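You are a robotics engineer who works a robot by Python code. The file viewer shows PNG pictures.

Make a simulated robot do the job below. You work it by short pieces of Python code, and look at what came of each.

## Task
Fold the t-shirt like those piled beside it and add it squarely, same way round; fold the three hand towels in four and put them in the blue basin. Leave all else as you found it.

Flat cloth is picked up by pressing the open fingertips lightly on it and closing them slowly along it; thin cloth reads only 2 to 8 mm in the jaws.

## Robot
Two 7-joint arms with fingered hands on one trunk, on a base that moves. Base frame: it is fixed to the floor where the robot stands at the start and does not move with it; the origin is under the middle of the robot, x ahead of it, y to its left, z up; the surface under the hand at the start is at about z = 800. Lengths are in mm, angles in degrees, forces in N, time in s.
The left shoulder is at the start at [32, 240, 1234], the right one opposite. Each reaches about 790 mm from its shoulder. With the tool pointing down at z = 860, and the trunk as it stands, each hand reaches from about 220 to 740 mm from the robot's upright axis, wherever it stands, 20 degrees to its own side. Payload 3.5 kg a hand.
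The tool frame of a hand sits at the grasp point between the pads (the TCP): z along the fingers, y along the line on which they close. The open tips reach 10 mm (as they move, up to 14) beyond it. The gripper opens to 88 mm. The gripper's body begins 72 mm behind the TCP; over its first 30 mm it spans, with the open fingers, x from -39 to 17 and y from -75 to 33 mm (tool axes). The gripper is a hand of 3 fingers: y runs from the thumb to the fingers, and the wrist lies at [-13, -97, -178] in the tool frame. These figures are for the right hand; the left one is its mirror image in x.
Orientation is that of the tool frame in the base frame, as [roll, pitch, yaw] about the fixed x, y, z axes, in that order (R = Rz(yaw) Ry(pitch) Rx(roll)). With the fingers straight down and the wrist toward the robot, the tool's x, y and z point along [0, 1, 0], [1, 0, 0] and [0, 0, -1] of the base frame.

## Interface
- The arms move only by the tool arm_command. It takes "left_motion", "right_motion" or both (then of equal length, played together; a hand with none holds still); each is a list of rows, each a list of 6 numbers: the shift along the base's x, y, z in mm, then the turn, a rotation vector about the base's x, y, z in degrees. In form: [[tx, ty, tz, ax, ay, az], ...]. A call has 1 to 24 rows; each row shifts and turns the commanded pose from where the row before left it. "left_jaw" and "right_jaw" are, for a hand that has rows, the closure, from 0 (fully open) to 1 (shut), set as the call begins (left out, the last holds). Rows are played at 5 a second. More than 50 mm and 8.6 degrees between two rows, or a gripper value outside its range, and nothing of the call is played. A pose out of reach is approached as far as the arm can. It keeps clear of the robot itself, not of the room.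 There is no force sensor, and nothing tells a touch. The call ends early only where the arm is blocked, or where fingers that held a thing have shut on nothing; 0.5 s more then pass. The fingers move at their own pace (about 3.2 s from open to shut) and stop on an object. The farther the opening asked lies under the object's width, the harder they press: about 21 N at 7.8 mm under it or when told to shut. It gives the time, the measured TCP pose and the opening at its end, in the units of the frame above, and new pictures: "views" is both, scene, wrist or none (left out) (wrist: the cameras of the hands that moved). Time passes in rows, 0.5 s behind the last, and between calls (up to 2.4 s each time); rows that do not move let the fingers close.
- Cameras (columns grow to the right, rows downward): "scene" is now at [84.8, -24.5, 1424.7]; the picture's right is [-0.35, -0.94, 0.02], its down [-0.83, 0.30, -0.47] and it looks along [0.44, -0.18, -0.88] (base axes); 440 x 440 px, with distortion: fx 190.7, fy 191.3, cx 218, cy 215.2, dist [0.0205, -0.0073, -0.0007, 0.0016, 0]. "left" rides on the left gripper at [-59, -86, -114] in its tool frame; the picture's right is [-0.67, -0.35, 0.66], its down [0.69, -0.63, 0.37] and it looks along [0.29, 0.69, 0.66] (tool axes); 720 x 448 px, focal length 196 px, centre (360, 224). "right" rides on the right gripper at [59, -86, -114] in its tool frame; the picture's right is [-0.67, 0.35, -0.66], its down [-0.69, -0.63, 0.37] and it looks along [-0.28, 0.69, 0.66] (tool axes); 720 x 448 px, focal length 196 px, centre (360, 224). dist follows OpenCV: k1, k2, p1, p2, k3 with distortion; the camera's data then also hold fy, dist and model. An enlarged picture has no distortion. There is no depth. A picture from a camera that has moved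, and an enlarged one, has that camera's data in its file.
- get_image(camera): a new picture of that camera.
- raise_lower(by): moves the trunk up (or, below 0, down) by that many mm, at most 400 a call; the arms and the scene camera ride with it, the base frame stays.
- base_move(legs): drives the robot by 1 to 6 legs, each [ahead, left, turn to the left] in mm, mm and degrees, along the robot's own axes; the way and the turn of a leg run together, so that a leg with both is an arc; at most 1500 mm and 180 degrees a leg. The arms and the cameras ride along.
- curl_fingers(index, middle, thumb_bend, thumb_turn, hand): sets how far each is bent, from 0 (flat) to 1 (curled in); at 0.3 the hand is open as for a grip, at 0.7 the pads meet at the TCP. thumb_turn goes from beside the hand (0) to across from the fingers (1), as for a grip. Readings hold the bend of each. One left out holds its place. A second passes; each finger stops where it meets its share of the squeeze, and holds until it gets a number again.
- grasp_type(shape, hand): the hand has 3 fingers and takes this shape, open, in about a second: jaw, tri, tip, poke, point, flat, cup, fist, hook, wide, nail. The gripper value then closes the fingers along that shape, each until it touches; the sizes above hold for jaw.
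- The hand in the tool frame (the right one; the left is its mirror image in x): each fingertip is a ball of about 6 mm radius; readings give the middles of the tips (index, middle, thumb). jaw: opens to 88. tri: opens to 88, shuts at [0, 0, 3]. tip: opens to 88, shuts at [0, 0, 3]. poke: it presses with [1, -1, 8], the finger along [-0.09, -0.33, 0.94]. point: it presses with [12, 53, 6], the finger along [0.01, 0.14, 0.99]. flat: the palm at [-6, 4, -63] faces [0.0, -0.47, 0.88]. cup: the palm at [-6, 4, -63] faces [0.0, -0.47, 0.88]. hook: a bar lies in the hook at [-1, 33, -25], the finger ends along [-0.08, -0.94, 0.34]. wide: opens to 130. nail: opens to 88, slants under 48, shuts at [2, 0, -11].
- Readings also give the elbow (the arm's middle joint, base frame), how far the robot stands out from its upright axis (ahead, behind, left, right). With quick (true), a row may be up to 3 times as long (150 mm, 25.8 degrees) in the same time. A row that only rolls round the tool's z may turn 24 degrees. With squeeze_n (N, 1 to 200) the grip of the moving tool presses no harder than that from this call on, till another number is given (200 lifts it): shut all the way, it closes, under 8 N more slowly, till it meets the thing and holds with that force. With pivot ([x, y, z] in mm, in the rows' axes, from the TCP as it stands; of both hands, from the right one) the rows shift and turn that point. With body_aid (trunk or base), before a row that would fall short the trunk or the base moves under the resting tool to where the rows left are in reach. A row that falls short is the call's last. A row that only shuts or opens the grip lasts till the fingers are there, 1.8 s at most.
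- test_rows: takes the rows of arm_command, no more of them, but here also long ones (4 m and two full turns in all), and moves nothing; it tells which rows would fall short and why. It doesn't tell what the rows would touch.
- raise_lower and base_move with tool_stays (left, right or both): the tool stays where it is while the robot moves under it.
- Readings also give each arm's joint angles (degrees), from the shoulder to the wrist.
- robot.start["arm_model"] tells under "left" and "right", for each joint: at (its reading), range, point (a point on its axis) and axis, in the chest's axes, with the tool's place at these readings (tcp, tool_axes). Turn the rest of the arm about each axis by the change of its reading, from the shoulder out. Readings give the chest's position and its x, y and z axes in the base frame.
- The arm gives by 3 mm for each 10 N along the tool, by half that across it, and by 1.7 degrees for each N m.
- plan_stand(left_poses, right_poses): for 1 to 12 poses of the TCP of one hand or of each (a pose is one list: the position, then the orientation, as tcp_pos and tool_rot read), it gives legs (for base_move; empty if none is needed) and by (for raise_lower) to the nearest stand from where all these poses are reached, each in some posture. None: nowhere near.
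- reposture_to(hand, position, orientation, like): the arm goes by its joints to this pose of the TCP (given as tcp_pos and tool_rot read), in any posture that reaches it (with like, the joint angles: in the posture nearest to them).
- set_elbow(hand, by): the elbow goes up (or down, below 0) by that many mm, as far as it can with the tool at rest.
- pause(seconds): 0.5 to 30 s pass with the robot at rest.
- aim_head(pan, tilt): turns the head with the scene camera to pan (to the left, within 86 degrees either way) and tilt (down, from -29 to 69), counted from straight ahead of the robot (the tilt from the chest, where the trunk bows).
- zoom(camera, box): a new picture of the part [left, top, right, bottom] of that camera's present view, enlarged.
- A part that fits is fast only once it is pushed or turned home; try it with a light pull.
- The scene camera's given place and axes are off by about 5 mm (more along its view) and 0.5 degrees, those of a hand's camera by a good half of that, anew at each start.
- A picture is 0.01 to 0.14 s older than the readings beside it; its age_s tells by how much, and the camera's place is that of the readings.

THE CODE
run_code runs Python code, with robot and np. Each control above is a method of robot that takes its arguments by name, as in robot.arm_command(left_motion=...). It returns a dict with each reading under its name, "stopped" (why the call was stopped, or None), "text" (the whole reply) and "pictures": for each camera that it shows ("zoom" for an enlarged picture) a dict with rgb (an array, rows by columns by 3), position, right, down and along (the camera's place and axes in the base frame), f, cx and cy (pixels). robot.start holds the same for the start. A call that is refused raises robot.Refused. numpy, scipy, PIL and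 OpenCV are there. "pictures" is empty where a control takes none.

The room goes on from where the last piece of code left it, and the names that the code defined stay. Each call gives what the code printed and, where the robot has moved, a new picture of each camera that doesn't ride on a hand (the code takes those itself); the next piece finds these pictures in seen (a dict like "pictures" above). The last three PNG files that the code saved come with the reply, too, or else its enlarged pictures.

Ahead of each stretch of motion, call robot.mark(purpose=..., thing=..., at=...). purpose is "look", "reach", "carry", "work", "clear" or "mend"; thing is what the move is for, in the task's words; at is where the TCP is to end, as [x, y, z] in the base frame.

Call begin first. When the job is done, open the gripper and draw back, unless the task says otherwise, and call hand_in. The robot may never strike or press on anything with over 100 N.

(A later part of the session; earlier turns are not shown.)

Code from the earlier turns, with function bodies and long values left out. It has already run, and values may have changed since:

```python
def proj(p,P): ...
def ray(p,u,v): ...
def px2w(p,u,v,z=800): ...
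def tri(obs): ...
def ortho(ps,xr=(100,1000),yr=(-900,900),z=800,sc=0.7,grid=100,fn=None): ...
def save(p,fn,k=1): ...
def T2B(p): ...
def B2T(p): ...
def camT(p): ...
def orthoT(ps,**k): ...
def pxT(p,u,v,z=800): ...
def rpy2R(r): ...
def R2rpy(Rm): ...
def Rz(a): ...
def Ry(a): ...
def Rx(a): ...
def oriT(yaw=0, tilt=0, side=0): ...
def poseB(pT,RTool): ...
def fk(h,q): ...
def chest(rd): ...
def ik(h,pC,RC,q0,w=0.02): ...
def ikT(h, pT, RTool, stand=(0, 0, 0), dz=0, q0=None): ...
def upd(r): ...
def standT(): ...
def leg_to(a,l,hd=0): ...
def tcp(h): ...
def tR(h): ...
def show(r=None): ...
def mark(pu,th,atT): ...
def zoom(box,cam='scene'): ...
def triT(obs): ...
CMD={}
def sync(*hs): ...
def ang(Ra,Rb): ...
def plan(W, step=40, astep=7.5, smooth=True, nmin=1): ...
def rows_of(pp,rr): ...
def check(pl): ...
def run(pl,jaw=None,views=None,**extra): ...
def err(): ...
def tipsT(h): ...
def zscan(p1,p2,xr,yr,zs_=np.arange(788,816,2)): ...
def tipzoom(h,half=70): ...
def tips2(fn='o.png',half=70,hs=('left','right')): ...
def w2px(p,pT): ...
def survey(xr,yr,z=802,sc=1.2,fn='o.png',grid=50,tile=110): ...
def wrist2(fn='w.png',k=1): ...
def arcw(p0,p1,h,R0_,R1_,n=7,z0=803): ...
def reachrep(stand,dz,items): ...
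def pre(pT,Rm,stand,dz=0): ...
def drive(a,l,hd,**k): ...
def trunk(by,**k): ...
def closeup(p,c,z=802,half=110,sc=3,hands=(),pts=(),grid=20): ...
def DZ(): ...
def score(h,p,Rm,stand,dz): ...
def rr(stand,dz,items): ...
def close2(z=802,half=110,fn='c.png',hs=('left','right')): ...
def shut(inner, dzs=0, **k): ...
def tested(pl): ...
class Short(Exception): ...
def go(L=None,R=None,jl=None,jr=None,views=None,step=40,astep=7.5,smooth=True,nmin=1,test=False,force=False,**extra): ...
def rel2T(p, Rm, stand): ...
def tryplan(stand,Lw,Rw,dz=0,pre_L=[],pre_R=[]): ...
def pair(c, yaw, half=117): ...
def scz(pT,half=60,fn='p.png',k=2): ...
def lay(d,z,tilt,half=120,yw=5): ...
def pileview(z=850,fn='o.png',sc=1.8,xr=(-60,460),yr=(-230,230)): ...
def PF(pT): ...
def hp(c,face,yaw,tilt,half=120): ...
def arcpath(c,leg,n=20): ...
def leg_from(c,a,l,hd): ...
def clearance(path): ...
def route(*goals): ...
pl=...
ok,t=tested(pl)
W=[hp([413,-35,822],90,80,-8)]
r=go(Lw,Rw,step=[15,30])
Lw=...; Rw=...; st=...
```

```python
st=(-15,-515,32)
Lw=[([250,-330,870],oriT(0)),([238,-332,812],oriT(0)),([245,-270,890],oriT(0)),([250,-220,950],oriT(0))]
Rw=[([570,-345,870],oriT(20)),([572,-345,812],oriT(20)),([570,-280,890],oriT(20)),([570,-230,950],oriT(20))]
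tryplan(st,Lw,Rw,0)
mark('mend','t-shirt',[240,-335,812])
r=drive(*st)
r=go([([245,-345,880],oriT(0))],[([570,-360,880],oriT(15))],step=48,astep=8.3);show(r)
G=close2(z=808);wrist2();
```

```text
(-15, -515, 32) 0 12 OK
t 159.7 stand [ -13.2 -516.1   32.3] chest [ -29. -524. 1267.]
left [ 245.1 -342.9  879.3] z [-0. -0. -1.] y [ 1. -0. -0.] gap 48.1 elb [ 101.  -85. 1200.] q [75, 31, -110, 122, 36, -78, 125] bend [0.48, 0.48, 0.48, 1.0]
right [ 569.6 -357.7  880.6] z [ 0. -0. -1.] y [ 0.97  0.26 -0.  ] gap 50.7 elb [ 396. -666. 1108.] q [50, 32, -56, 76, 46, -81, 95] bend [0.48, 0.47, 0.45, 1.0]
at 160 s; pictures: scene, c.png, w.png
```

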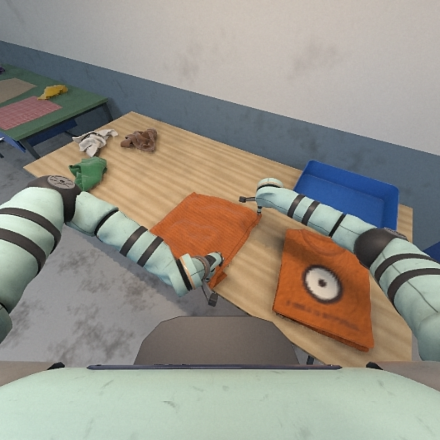

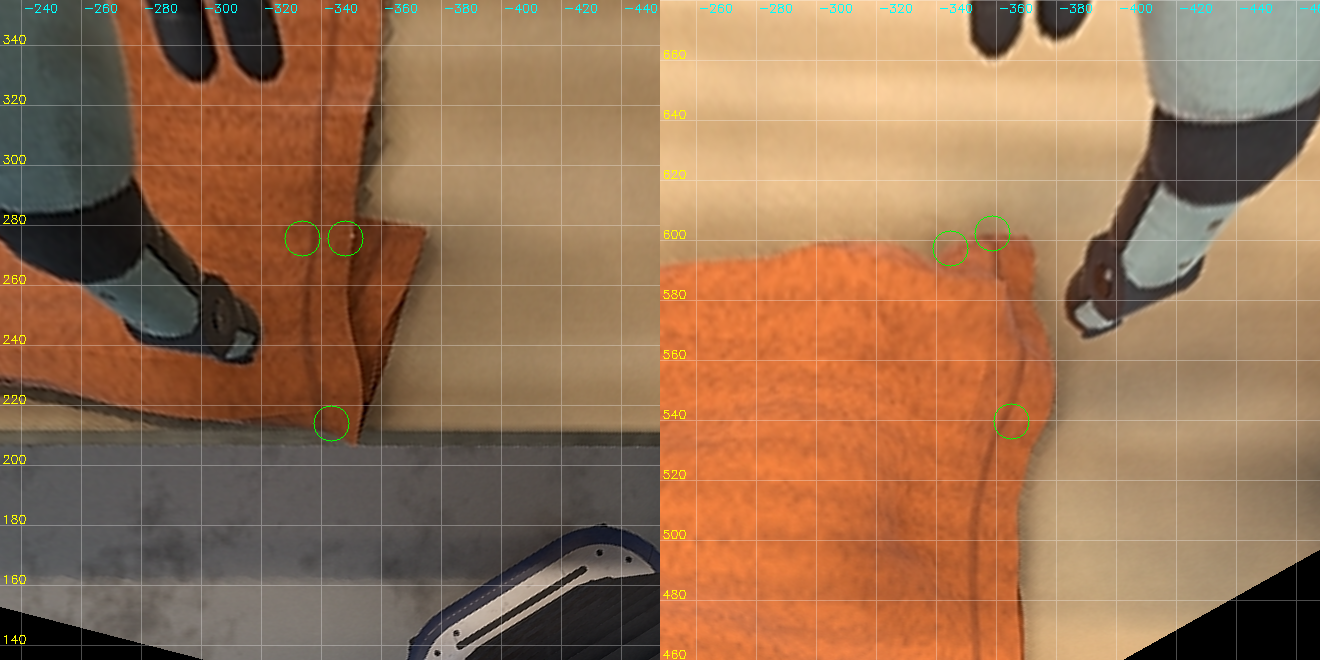

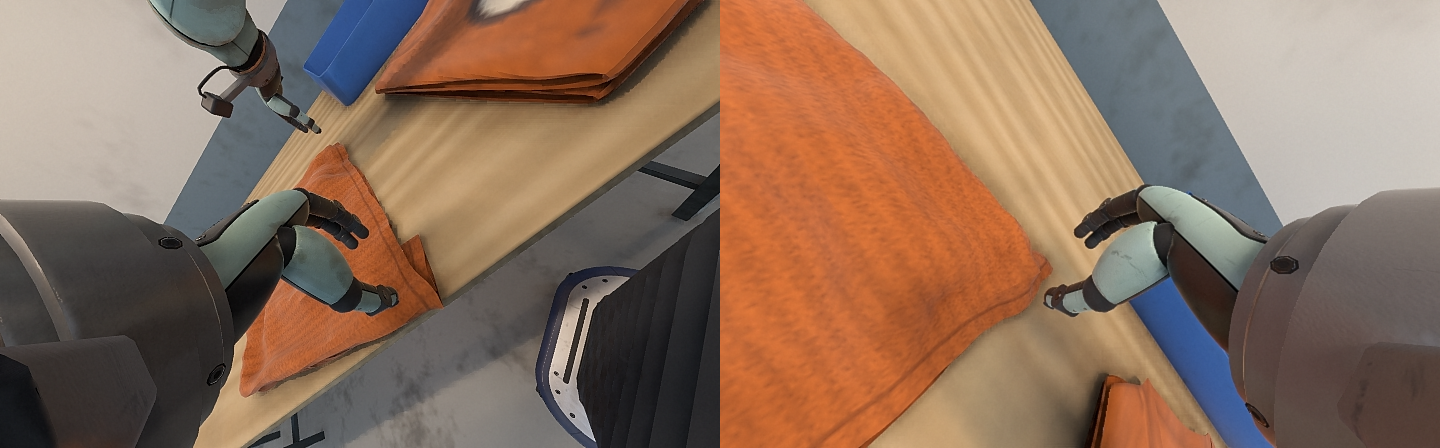

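```python
z1=zoom([230,230,470,400],'left');save(z1,'l.png',1.6)
zc=scz([420,-340,810],45)
z2=zoom([290,120,470,260],'left');save(z2,'l2.png',1.6)
```

```text
at 160 s; pictures: l.png, p.png, l2.png
```

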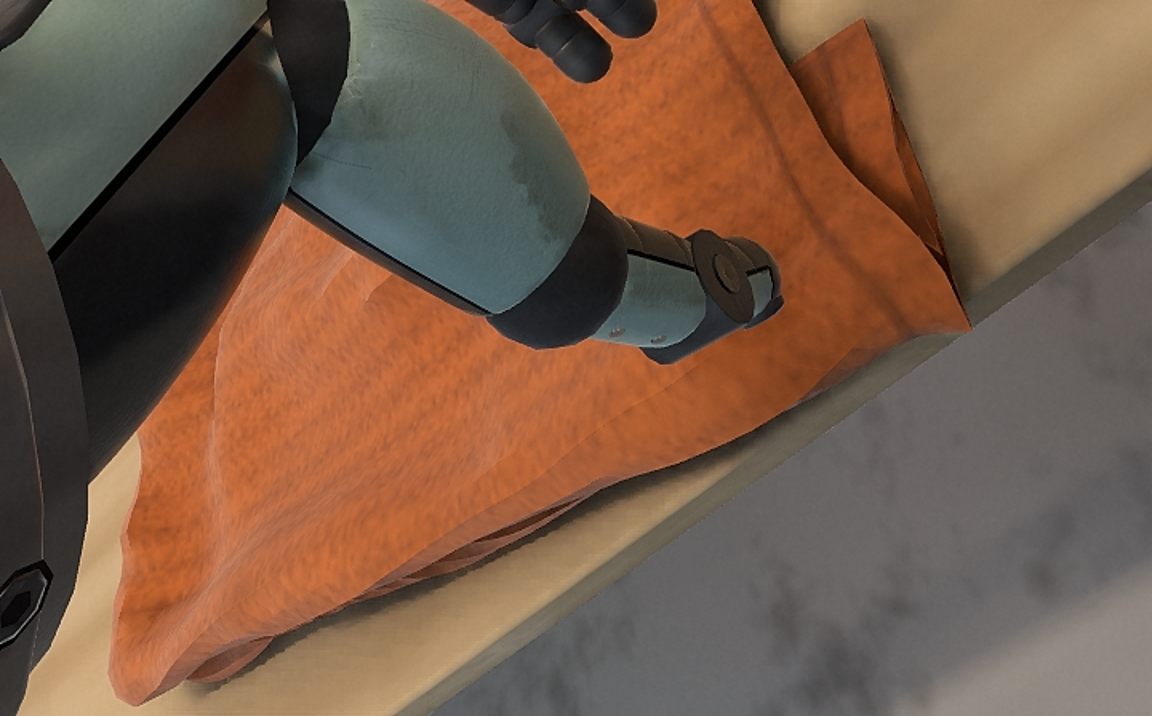

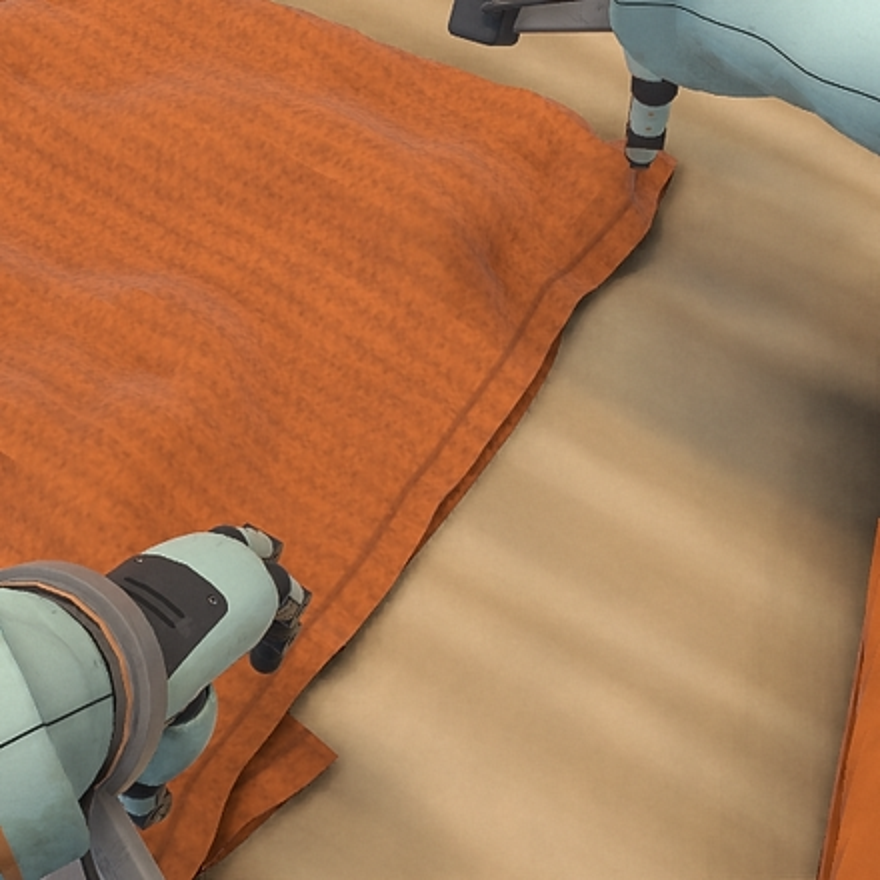

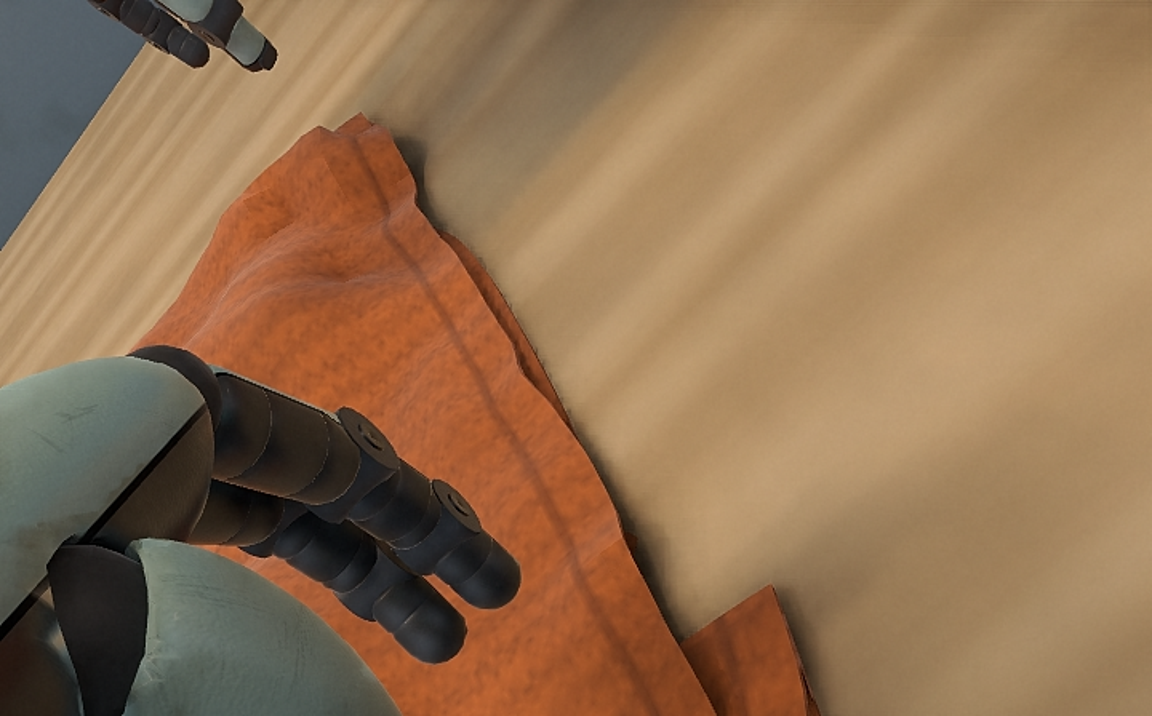

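```python
r=go([([246,-340,828],),([246,-340,809.5],)],[([567,-356,828],oriT(8)),([567,-356,809.5],)],jl=0.55,jr=0.55,step=[22,8]);err()
r=shut({'left':1,'right':-1});err()
pL=CMD['left'][0];pR=CMD['right'][0]
r=go([(pL+[0,8,25],),([pL[0],-290,880],),([pL[0],-230,930],)],[(pR+[0,8,25],),([pR[0],-305,880],),([pR[0],-240,930],)],step=[12,22,25]);show(r)
wrist2();zc=scz([400,-280,850],70)
```

```text
left meas-cmd [0.1 1.8 3. ] ang 0.5 gap 39.2 tips [[-4.9, 24.1, 2.5], [7.9, 24.9, 2.6], [-0.2, -25.5, 2.2]]
right meas-cmd [-0.3  2.   2.3] ang 0.3 gap 39.2 tips [[5.5, 26.1, 3.1], [-9.8, 24.9, 3.1], [-0.6, -25.8, 2.4]]
left meas-cmd [1.2 1.6 3.5] ang 0.4 gap 3.0 tips [[-4.7, 3.6, 3.6], [9.5, 3.8, 3.6], [0.9, -16.8, 3.8]]
right meas-cmd [0.9 2.3 3.2] ang 0.1 gap 0.0 tips [[4.8, 4.9, 4.6], [-9.1, 4.6, 4.0], [-0.7, -12.1, 4.5]]
t 166.1 stand [ -13.2 -516.1   32.3] chest [ -29. -524. 1267.]
left [ 265.3 -227.5  929.2] z [ 0.   -0.01 -1.  ] y [1. 0. 0.] gap 0.0 elb [  45.  -31. 1290.] q [87, 51, -115, 123, 33, -53, 111] bend [0.7, 0.71, 0.66, 1.0]
right [ 548.7 -238.4  930.1] z [-0. -0. -1.] y [ 0.99  0.14 -0.  ] gap 0.0 elb [ 363. -536. 1140.] q [64, 11, -52, 50, 46, -89, 100] bend [0.69, 0.7, 0.7, 1.0]
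at 166 s; pictures: scene, w.png, p.png
```

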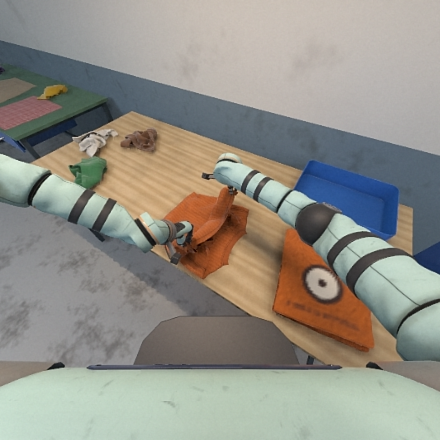

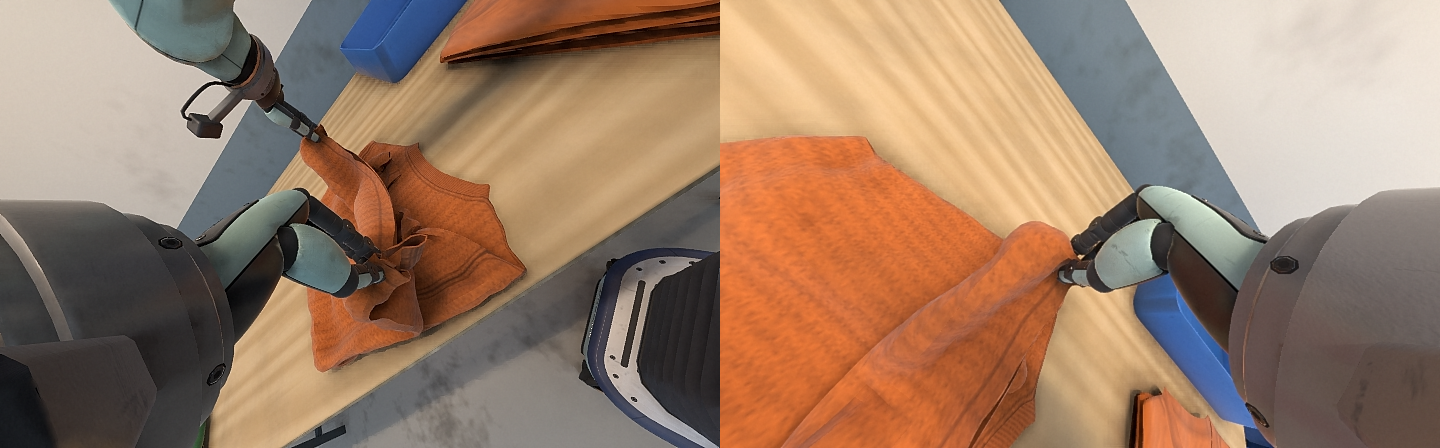

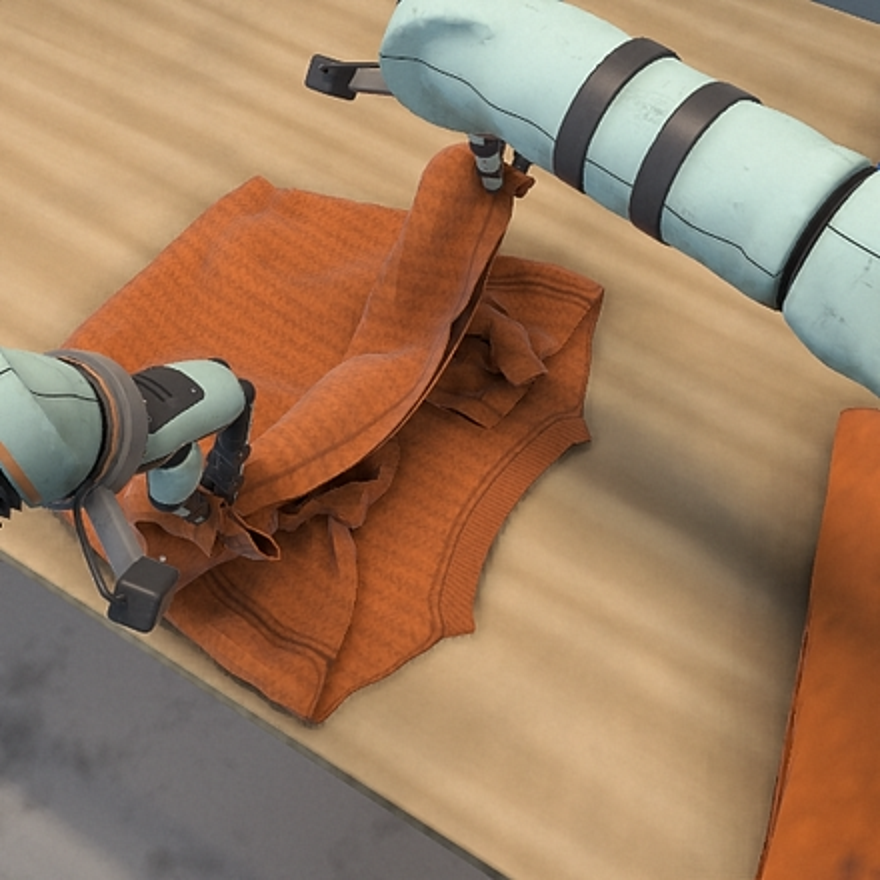

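```python
c=standT();r=drive(c[0]-3,c[1]+475,c[2]);show(r)
pL=tcp('left');pR=tcp('right')
Lw=[([266,292,870],),([266,312,828],)];Rw=[([548,285,870],),([548,305,828],)]
r=go(Lw,Rw,step=[22,15]);show(r)
ps=survey((150,750),(-450,450),sc=1.4,z=806);wrist2();
```

```text
t 169.8 stand [-17.7 -35.7  32.2] chest [ -34.  -46. 1267.]
left [258.2 252.2 929.6] z [ 0.   -0.01 -1.  ] y [1.   0.01 0.  ] gap 0.0 elb [  36.  448. 1290.] q [87, 51, -115, 123, 33, -53, 111] bend [0.7, 0.71, 0.66, 1.0]
right [541.7 244.2 929.7] z [-0. -0. -1.] y [ 0.99  0.15 -0.  ] gap 0.0 elb [ 358.  -54. 1140.] q [64, 11, -52, 50, 46, -89, 100] bend [0.69, 0.7, 0.7, 1.0]
Traceback (most recent call last):
  File "code73", line 5, in <module>
    r=go(Lw,Rw,step=[22,15]);show(r)
  File "code43", line 18, in go
    if not ok and not force: raise Short(t)
                             ^^^^^^^^^^^^^^
Short: right hand would fall short: row 3, 4, 5, 6, 7 (row 3: the arm is stretched; short by 18.0 mm and 0.0 degrees; the last pose is in reach with the trunk moved by -200.0 mm; with body_aid the robot looks for a place from which the rows are in reach)
left fingertips at the last pose, as now bent (base frame): [[361.0, 188.0, 825.0], [366.0, 199.0, 825.0], [351.0, 198.0, 826.0]]
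right fingertips at the last pose, as now bent (base frame): [[626.0, 90.0, 824.0], [621.0, 74.0, 824.0], [611.0, 88.0, 824.0]]
at 170 s; pictures: scene
```

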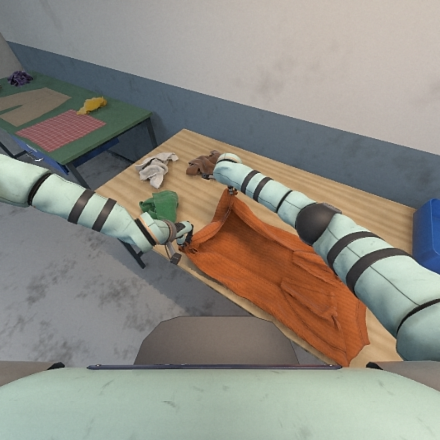

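```python
c=standT();r=drive(c[0]+3,c[1]+105,c[2]-4,tool_stays='both');show(r)
Lw=[([266,288,870],),([266,305,824],)];Rw=[([548,281,870],),([548,298,824],)]
r=go(Lw,Rw,step=[22,15]);show(r)
ps=survey((150,750),(-450,450),sc=1.4,z=806);wrist2();
```

```text
t 172.9 stand [-16.1  69.6  28.7] chest [ -32.   58. 1267.]
left [258.  250.4 929. ] z [ 0.   -0.01 -1.  ] y [1.   0.01 0.  ] gap 0.0 elb [ 119.  506. 1253.] q [84, 37, -110, 128, 43, -78, 128] bend [0.7, 0.71, 0.66, 1.0]
right [541.3 242.8 929.9] z [-0. -0. -1.] y [ 0.99  0.15 -0.  ] gap 0.0 elb [ 374.  -62. 1105.] q [52, 23, -50, 78, 48, -99, 103] bend [0.69, 0.7, 0.7, 1.0]
t 175.2 stand [-16.1  69.6  28.7] chest [ -32.   57. 1266.]
left [266.2 304.8 824.5] z [ 0.   -0.01 -1.  ] y [1.   0.01 0.  ] gap 0.0 elb [  90.  518. 1192.] q [72, 38, -116, 111, 23, -61, 123] bend [0.7, 0.71, 0.66, 1.0]
right [547.8 297.8 824.2] z [ 0. -0. -1.] y [0.99 0.15 0.  ] gap 0.0 elb [ 327.   36. 1109.] q [59, 4, -58, 34, 35, -66, 94] bend [0.69, 0.7, 0.7, 1.0]
at 175 s; pictures: scene, o.png, w.png
```

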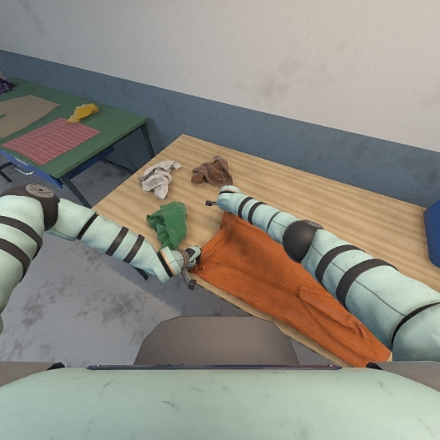

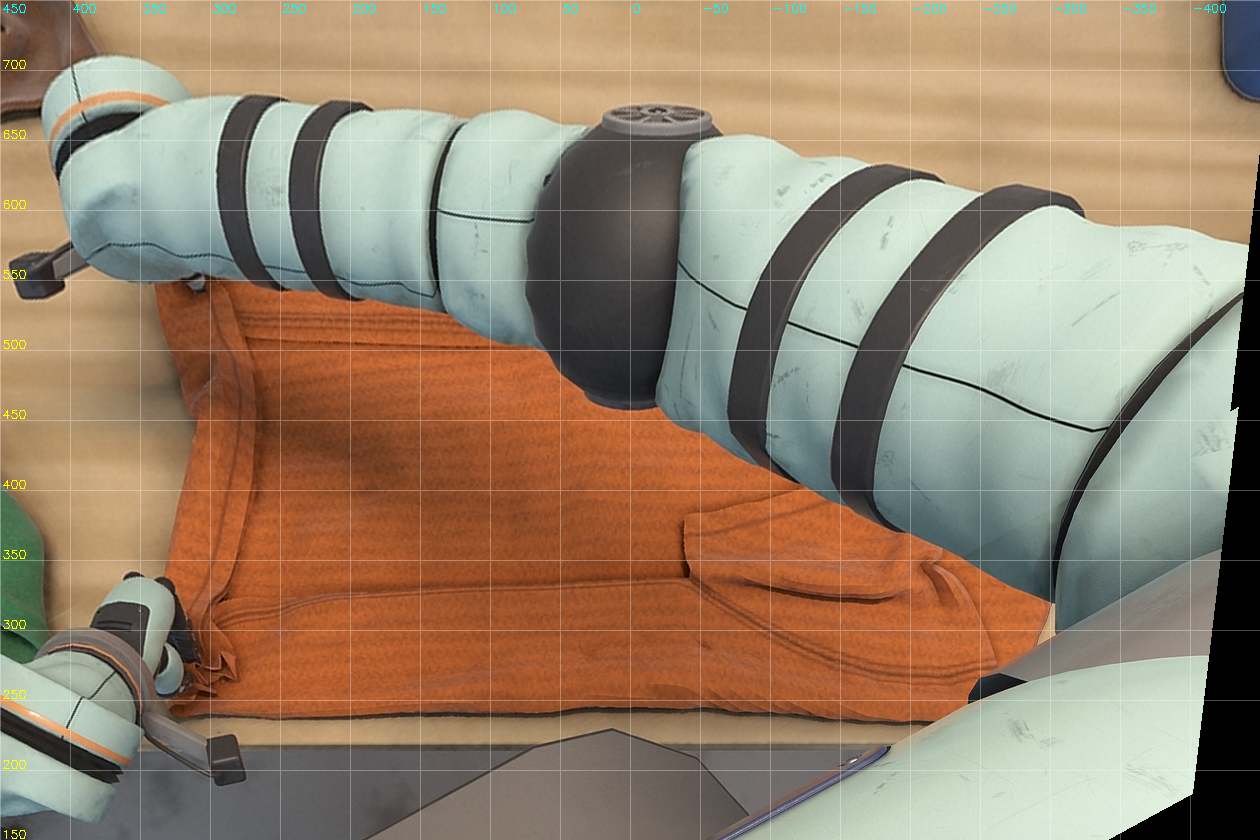

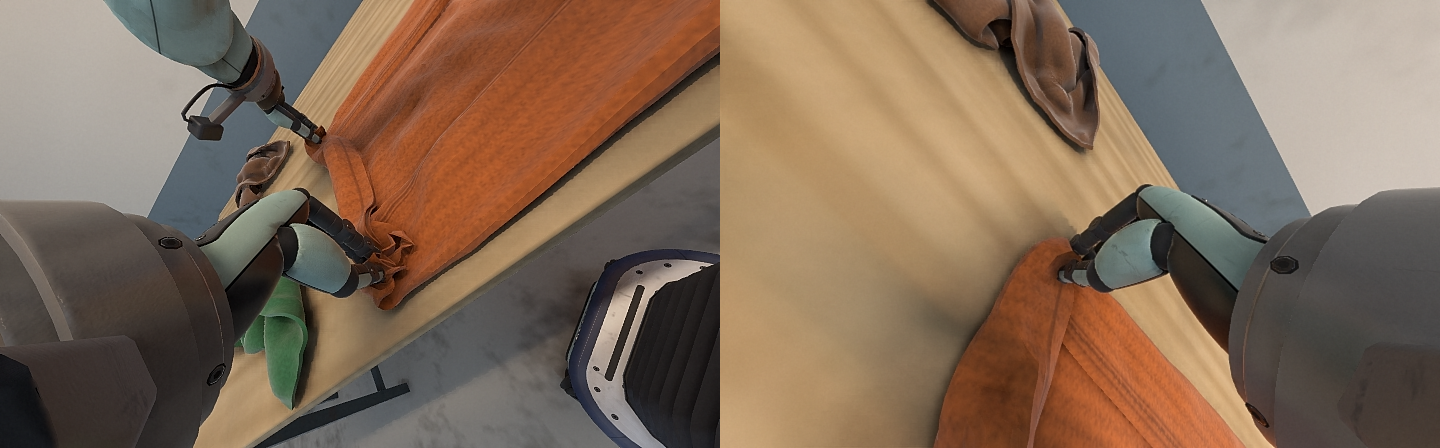

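```python
r=go([([266,312,828],)],[([548,305,828],)],jl=0.45,jr=0.45,nmin=6)
r=go([([268,325,850],),([275,320,930],)],[([546,312,850],),([480,150,950],oriT(25))],step=[15,45])
r=drive(-130,40,0);show(r)
ps=survey((150,750),(-450,450),sc=1.4,z=806);wrist2();
```

```text
t 181.8 stand [-128.7   35.8   -0.2] chest [-146.   36. 1267.]
left [248.2 118.  929.5] z [-0.   -0.01 -1.  ] y [ 0.88 -0.47  0.  ] gap 47.7 elb [ 186.  400. 1286.] q [87, 47, -115, 125, 36, -61, 120] bend [0.48, 0.48, 0.49, 1.0]
right [ 346.6 -128.7  949.9] z [ 0.    0.01 -1.  ] y [ 1.   -0.07  0.  ] gap 47.7 elb [  90. -375. 1105.] q [40, 44, -49, 112, 54, -98, 96] bend [0.48, 0.48, 0.49, 1.0]
at 182 s; pictures: scene, o.png, w.png
```

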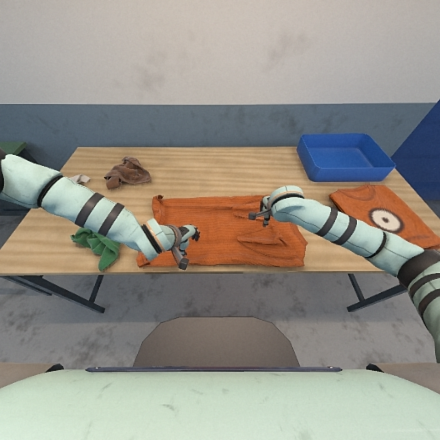

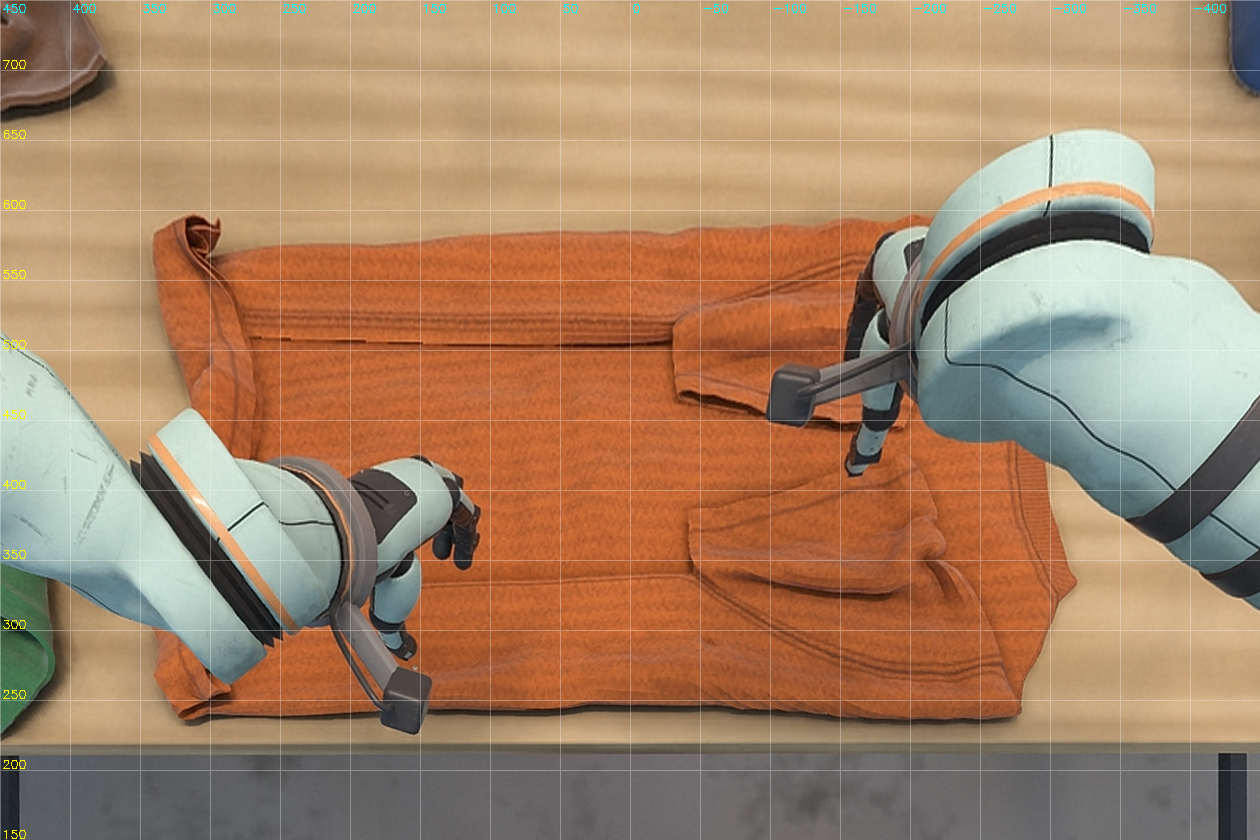

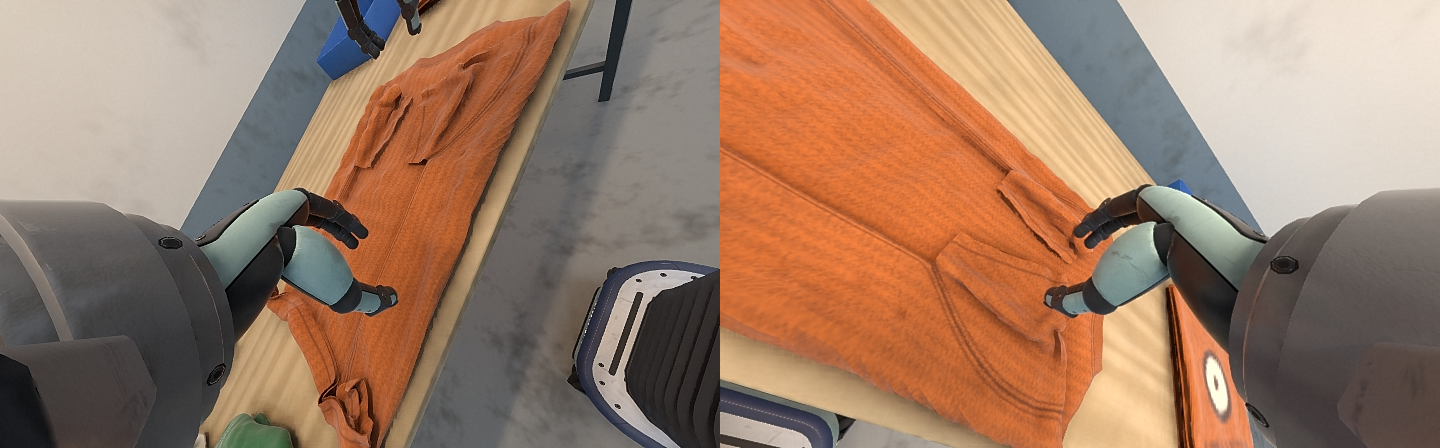

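```python
z1=zoom([240,270,480,447],'left');save(z1,'l.png',1.6)
z2=zoom([180,140,450,390],'right');save(z2,'r.png',1.6)
z3=zoom([330,20,560,190],'left');save(z3,'l2.png',1.6)
```

```text
at 182 s; pictures: l.png, r.png, l2.png
```

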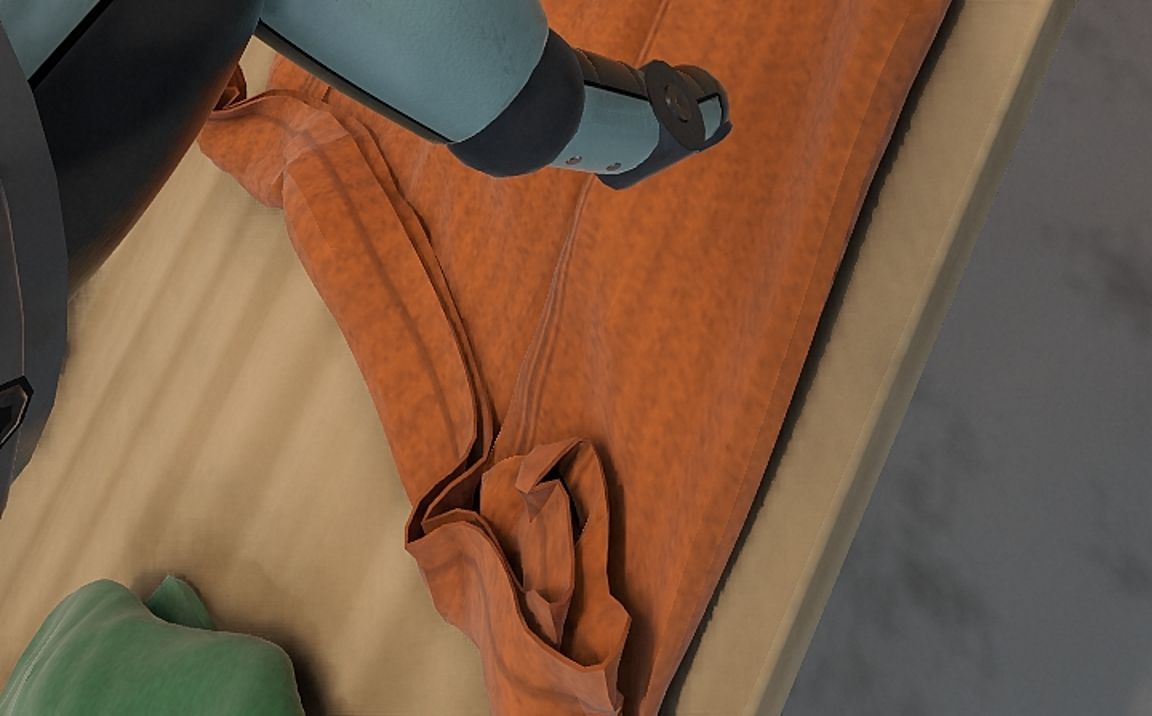

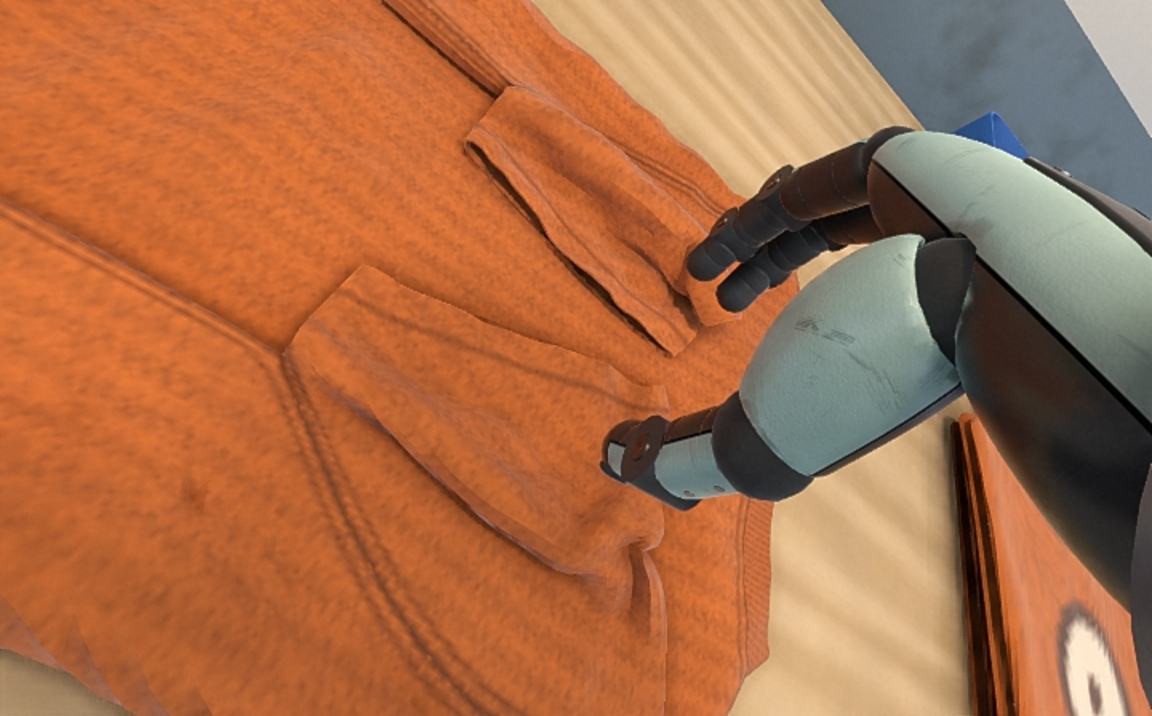

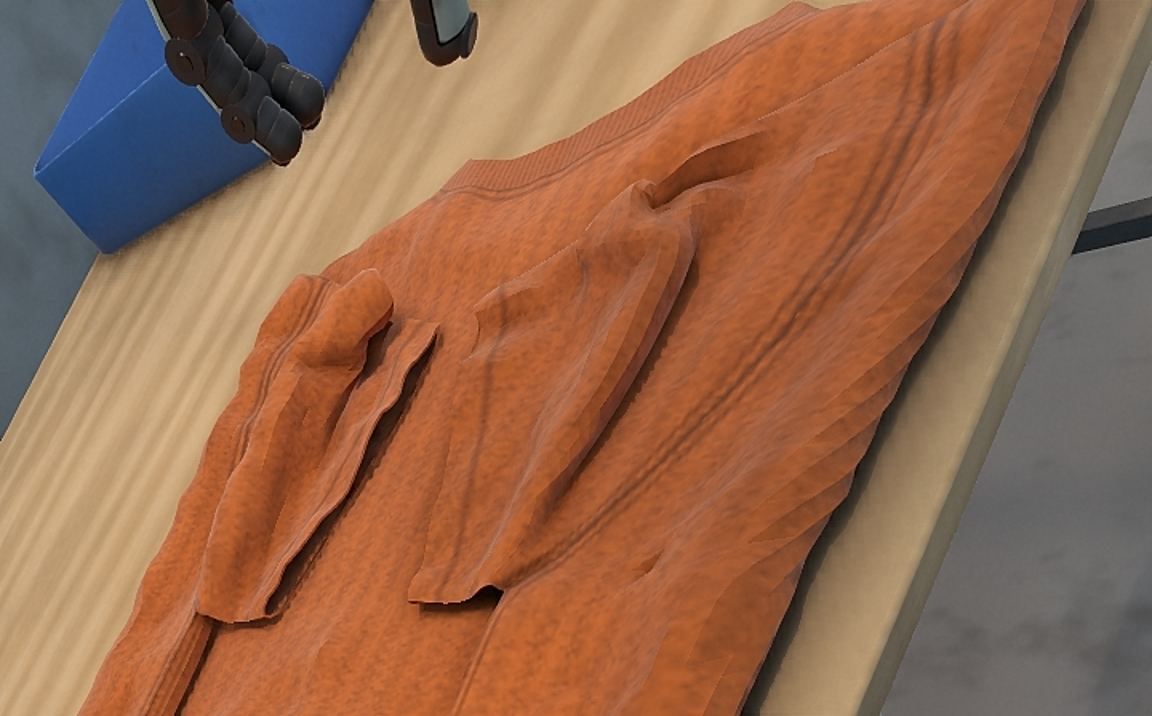

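```python
mark('mend','t-shirt',[410,385,850])
Lw=[([400,215,850],oriT(0)),([410,240,816],),([410,260,814.5],),([410,370,814.5],),([410,385,870],)]
Rw=[([380,-200,950],oriT(0)),([390,-220,950],),([395,-230,950],),([410,-270,950],),([420,-290,950],)]
r=go(Lw,Rw,jl=0.0,step=[35,18,15,18,25]);show(r)
ps=survey((150,750),(-450,450),sc=1.4,z=806);wrist2();
```

```text
t 185.9 stand [-128.7   35.8   -0.2] chest [-148.   36. 1267.]
left [408.6 385.4 870.4] z [ 0.  0. -1.] y [ 1. -0.  0.] gap 87.7 elb [ 143.  467. 1271.] q [79, 60, -122, 83, 33, -22, 106] bend [0.3, 0.3, 0.33, 0.97]
right [ 418.6 -289.5  950.9] z [ 0. -0. -1.] y [1. 0. 0.] gap 47.7 elb [  64. -431. 1154.] q [39, 59, -42, 91, 63, -66, 57] bend [0.48, 0.48, 0.49, 1.0]
at 186 s; pictures: scene, o.png, w.png
```

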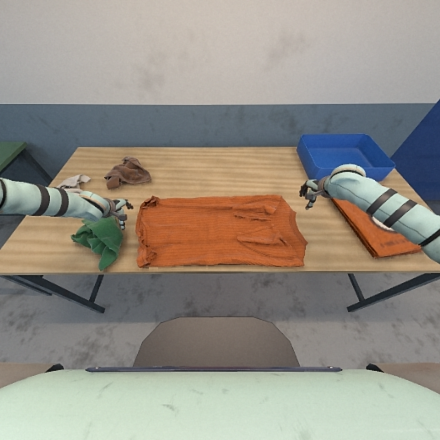

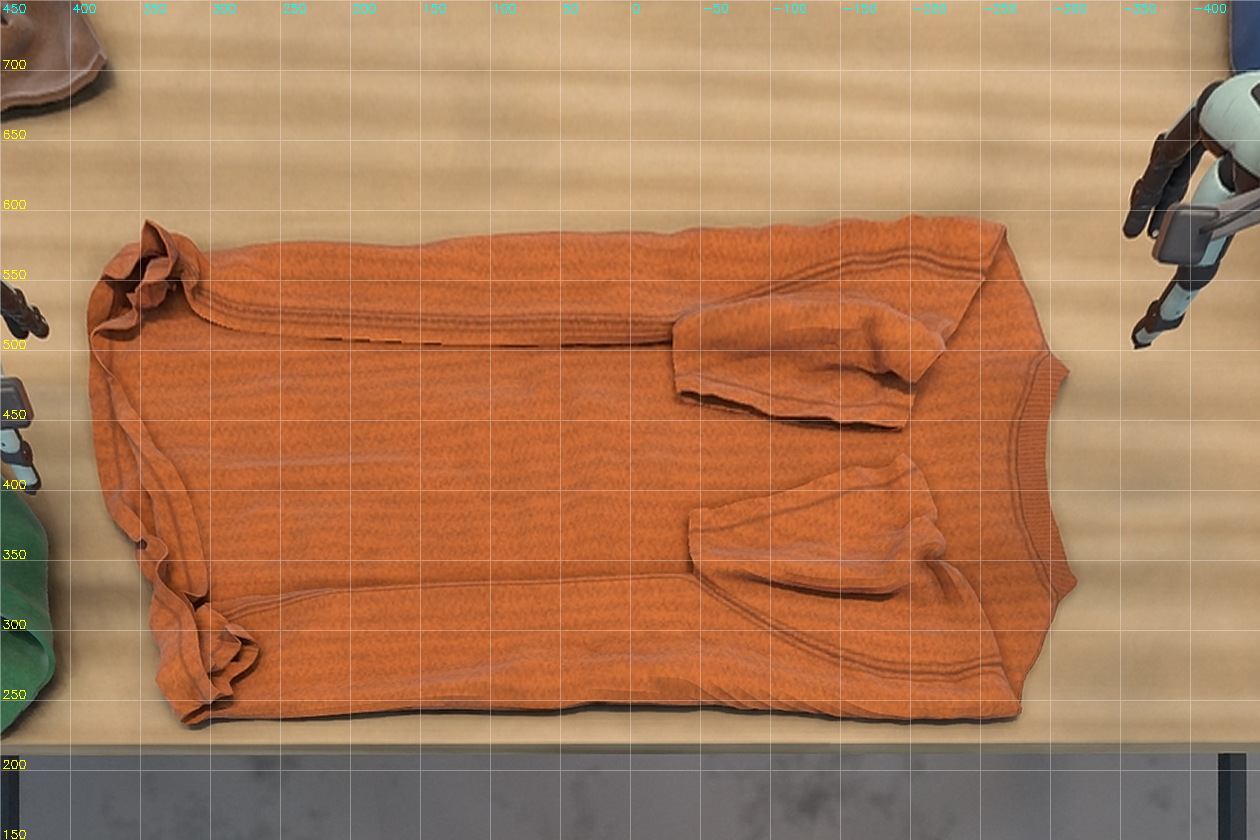

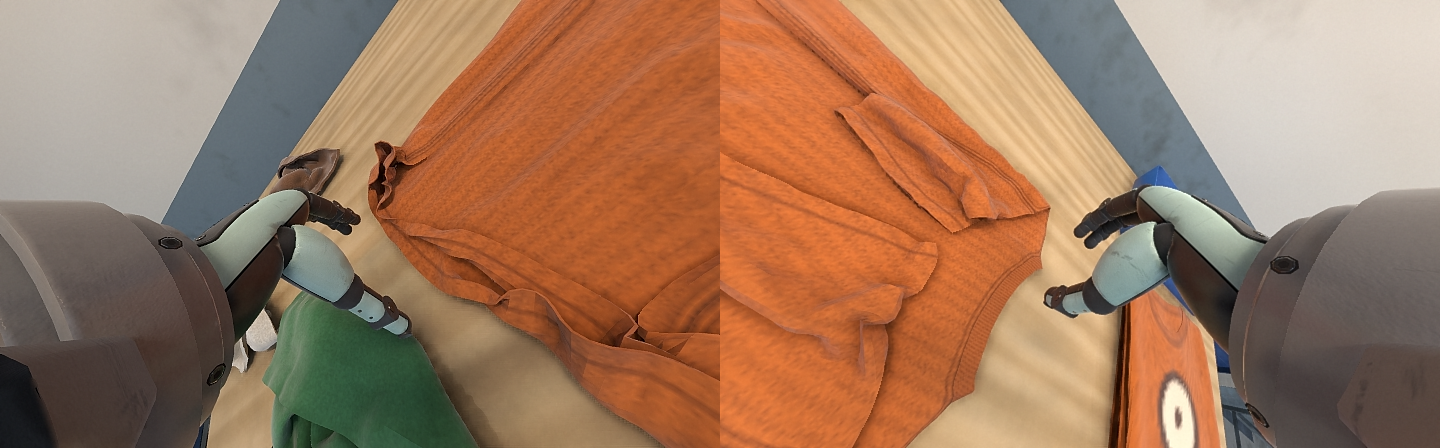

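```python
z1=zoom([330,115,470,240],'left');save(z1,'l.png',1.6)
za=scz([545,335,815],20,'p.png');zb=scz([285,310,815],22,'p2.png')
```

```text
at 186 s; pictures: l.png, p.png, p2.png
```

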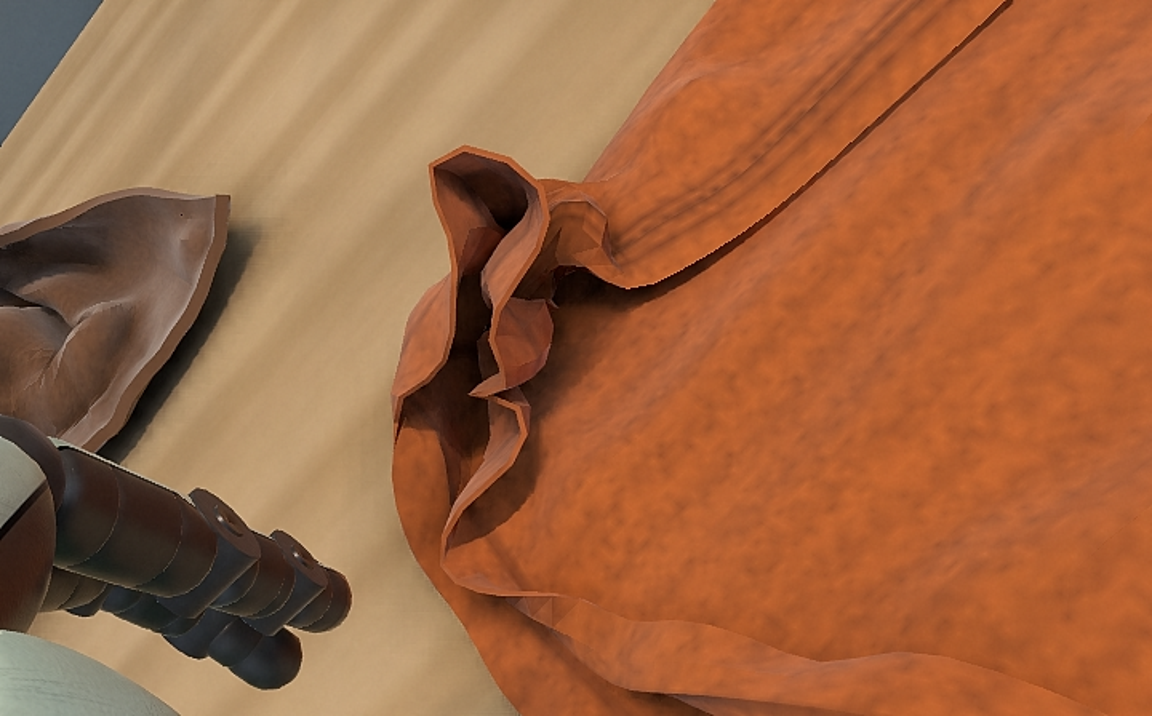

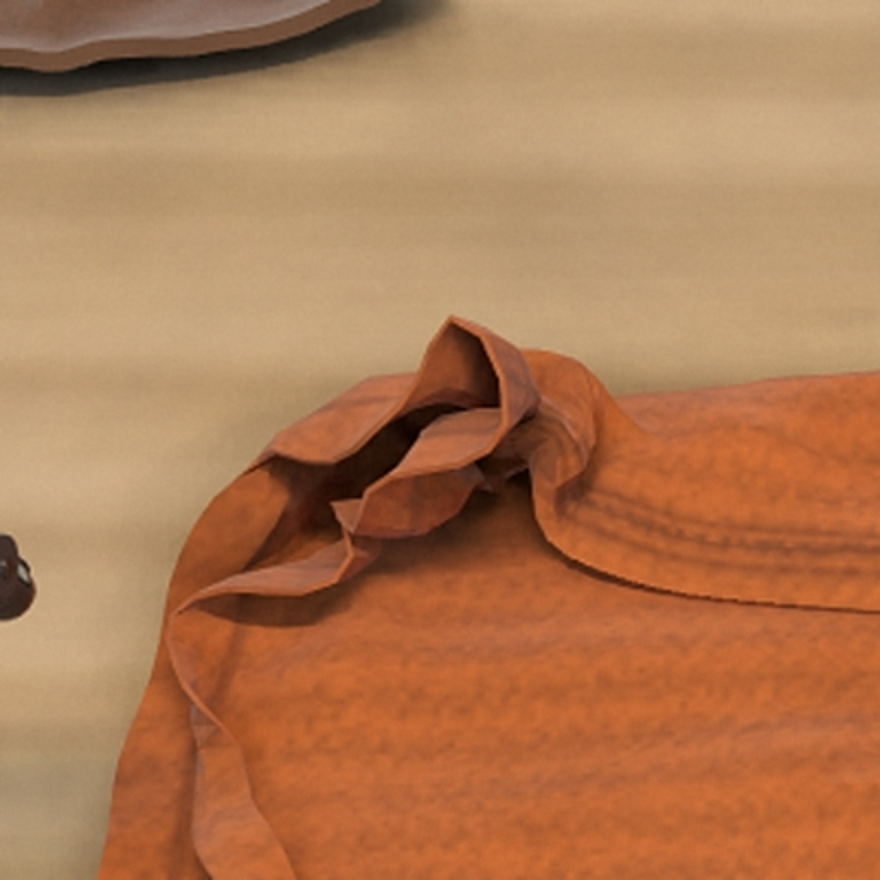

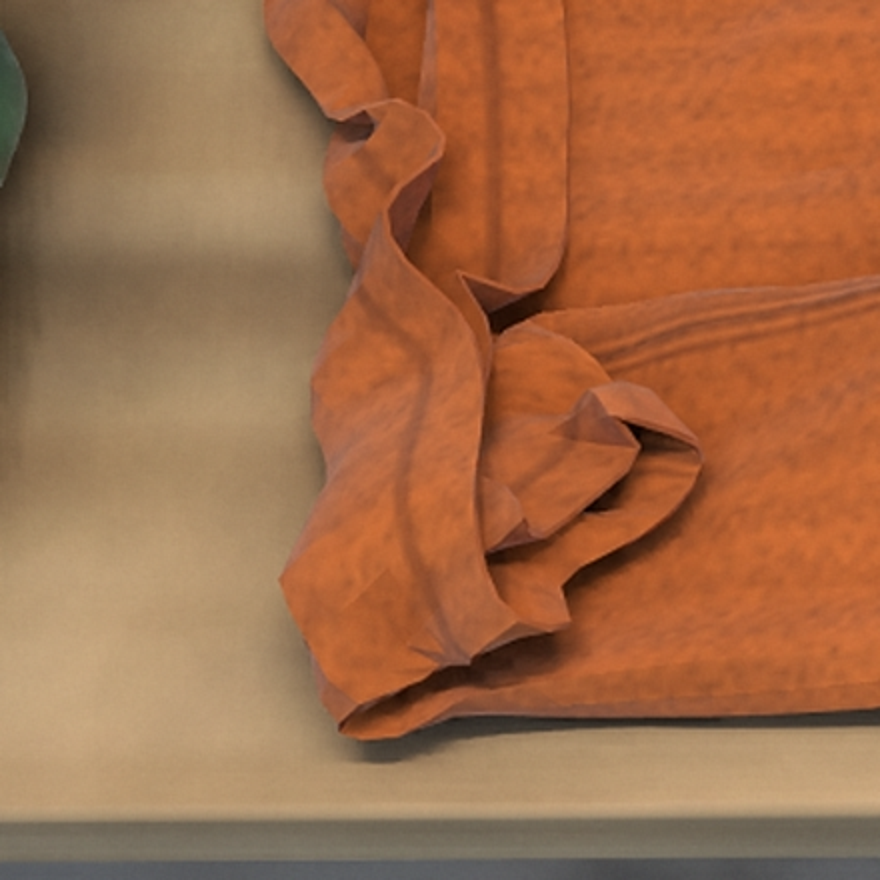

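```python
for nm,a_,b_ in [('tip',(440,160),(452,318)),('right',(545,200),(535,400)),('mid',(490,300),(370,490)),('kink',(478,390),(335,503)),('leftedge',(395,400),(272,452))]:
    print(nm,triT([(z1,a_[0]/1.6,a_[1]/1.6),(za,b_[0]/2,b_[1]/2)]))
z2=zoom([90,80,340,260],'right');save(z2,'r.png',1.6)
zc=scz([440,-150,810],36,'p.png')
```

```text
tip (array([537.9, 316.9, 857.9]), [array([-13.4,  -1.9]), array([7.3, 9. ])])
right (array([537.1, 306.9, 833.3]), [array([-14.3,  -4.2]), array([ 6.4, 11.3])])
mid (array([500.5, 328.6, 851. ]), [array([-8.1, -2. ]), array([3.6, 5.5])])
kink (array([515. , 344.4, 828.1]), [array([-12.2,  -3.5]), array([5.8, 9.5])])
leftedge (array([527.2, 358.8, 831.9]), [array([-8.8, -1.1]), array([5.4, 6.2])])
at 186 s; pictures: r.png, p.png
```

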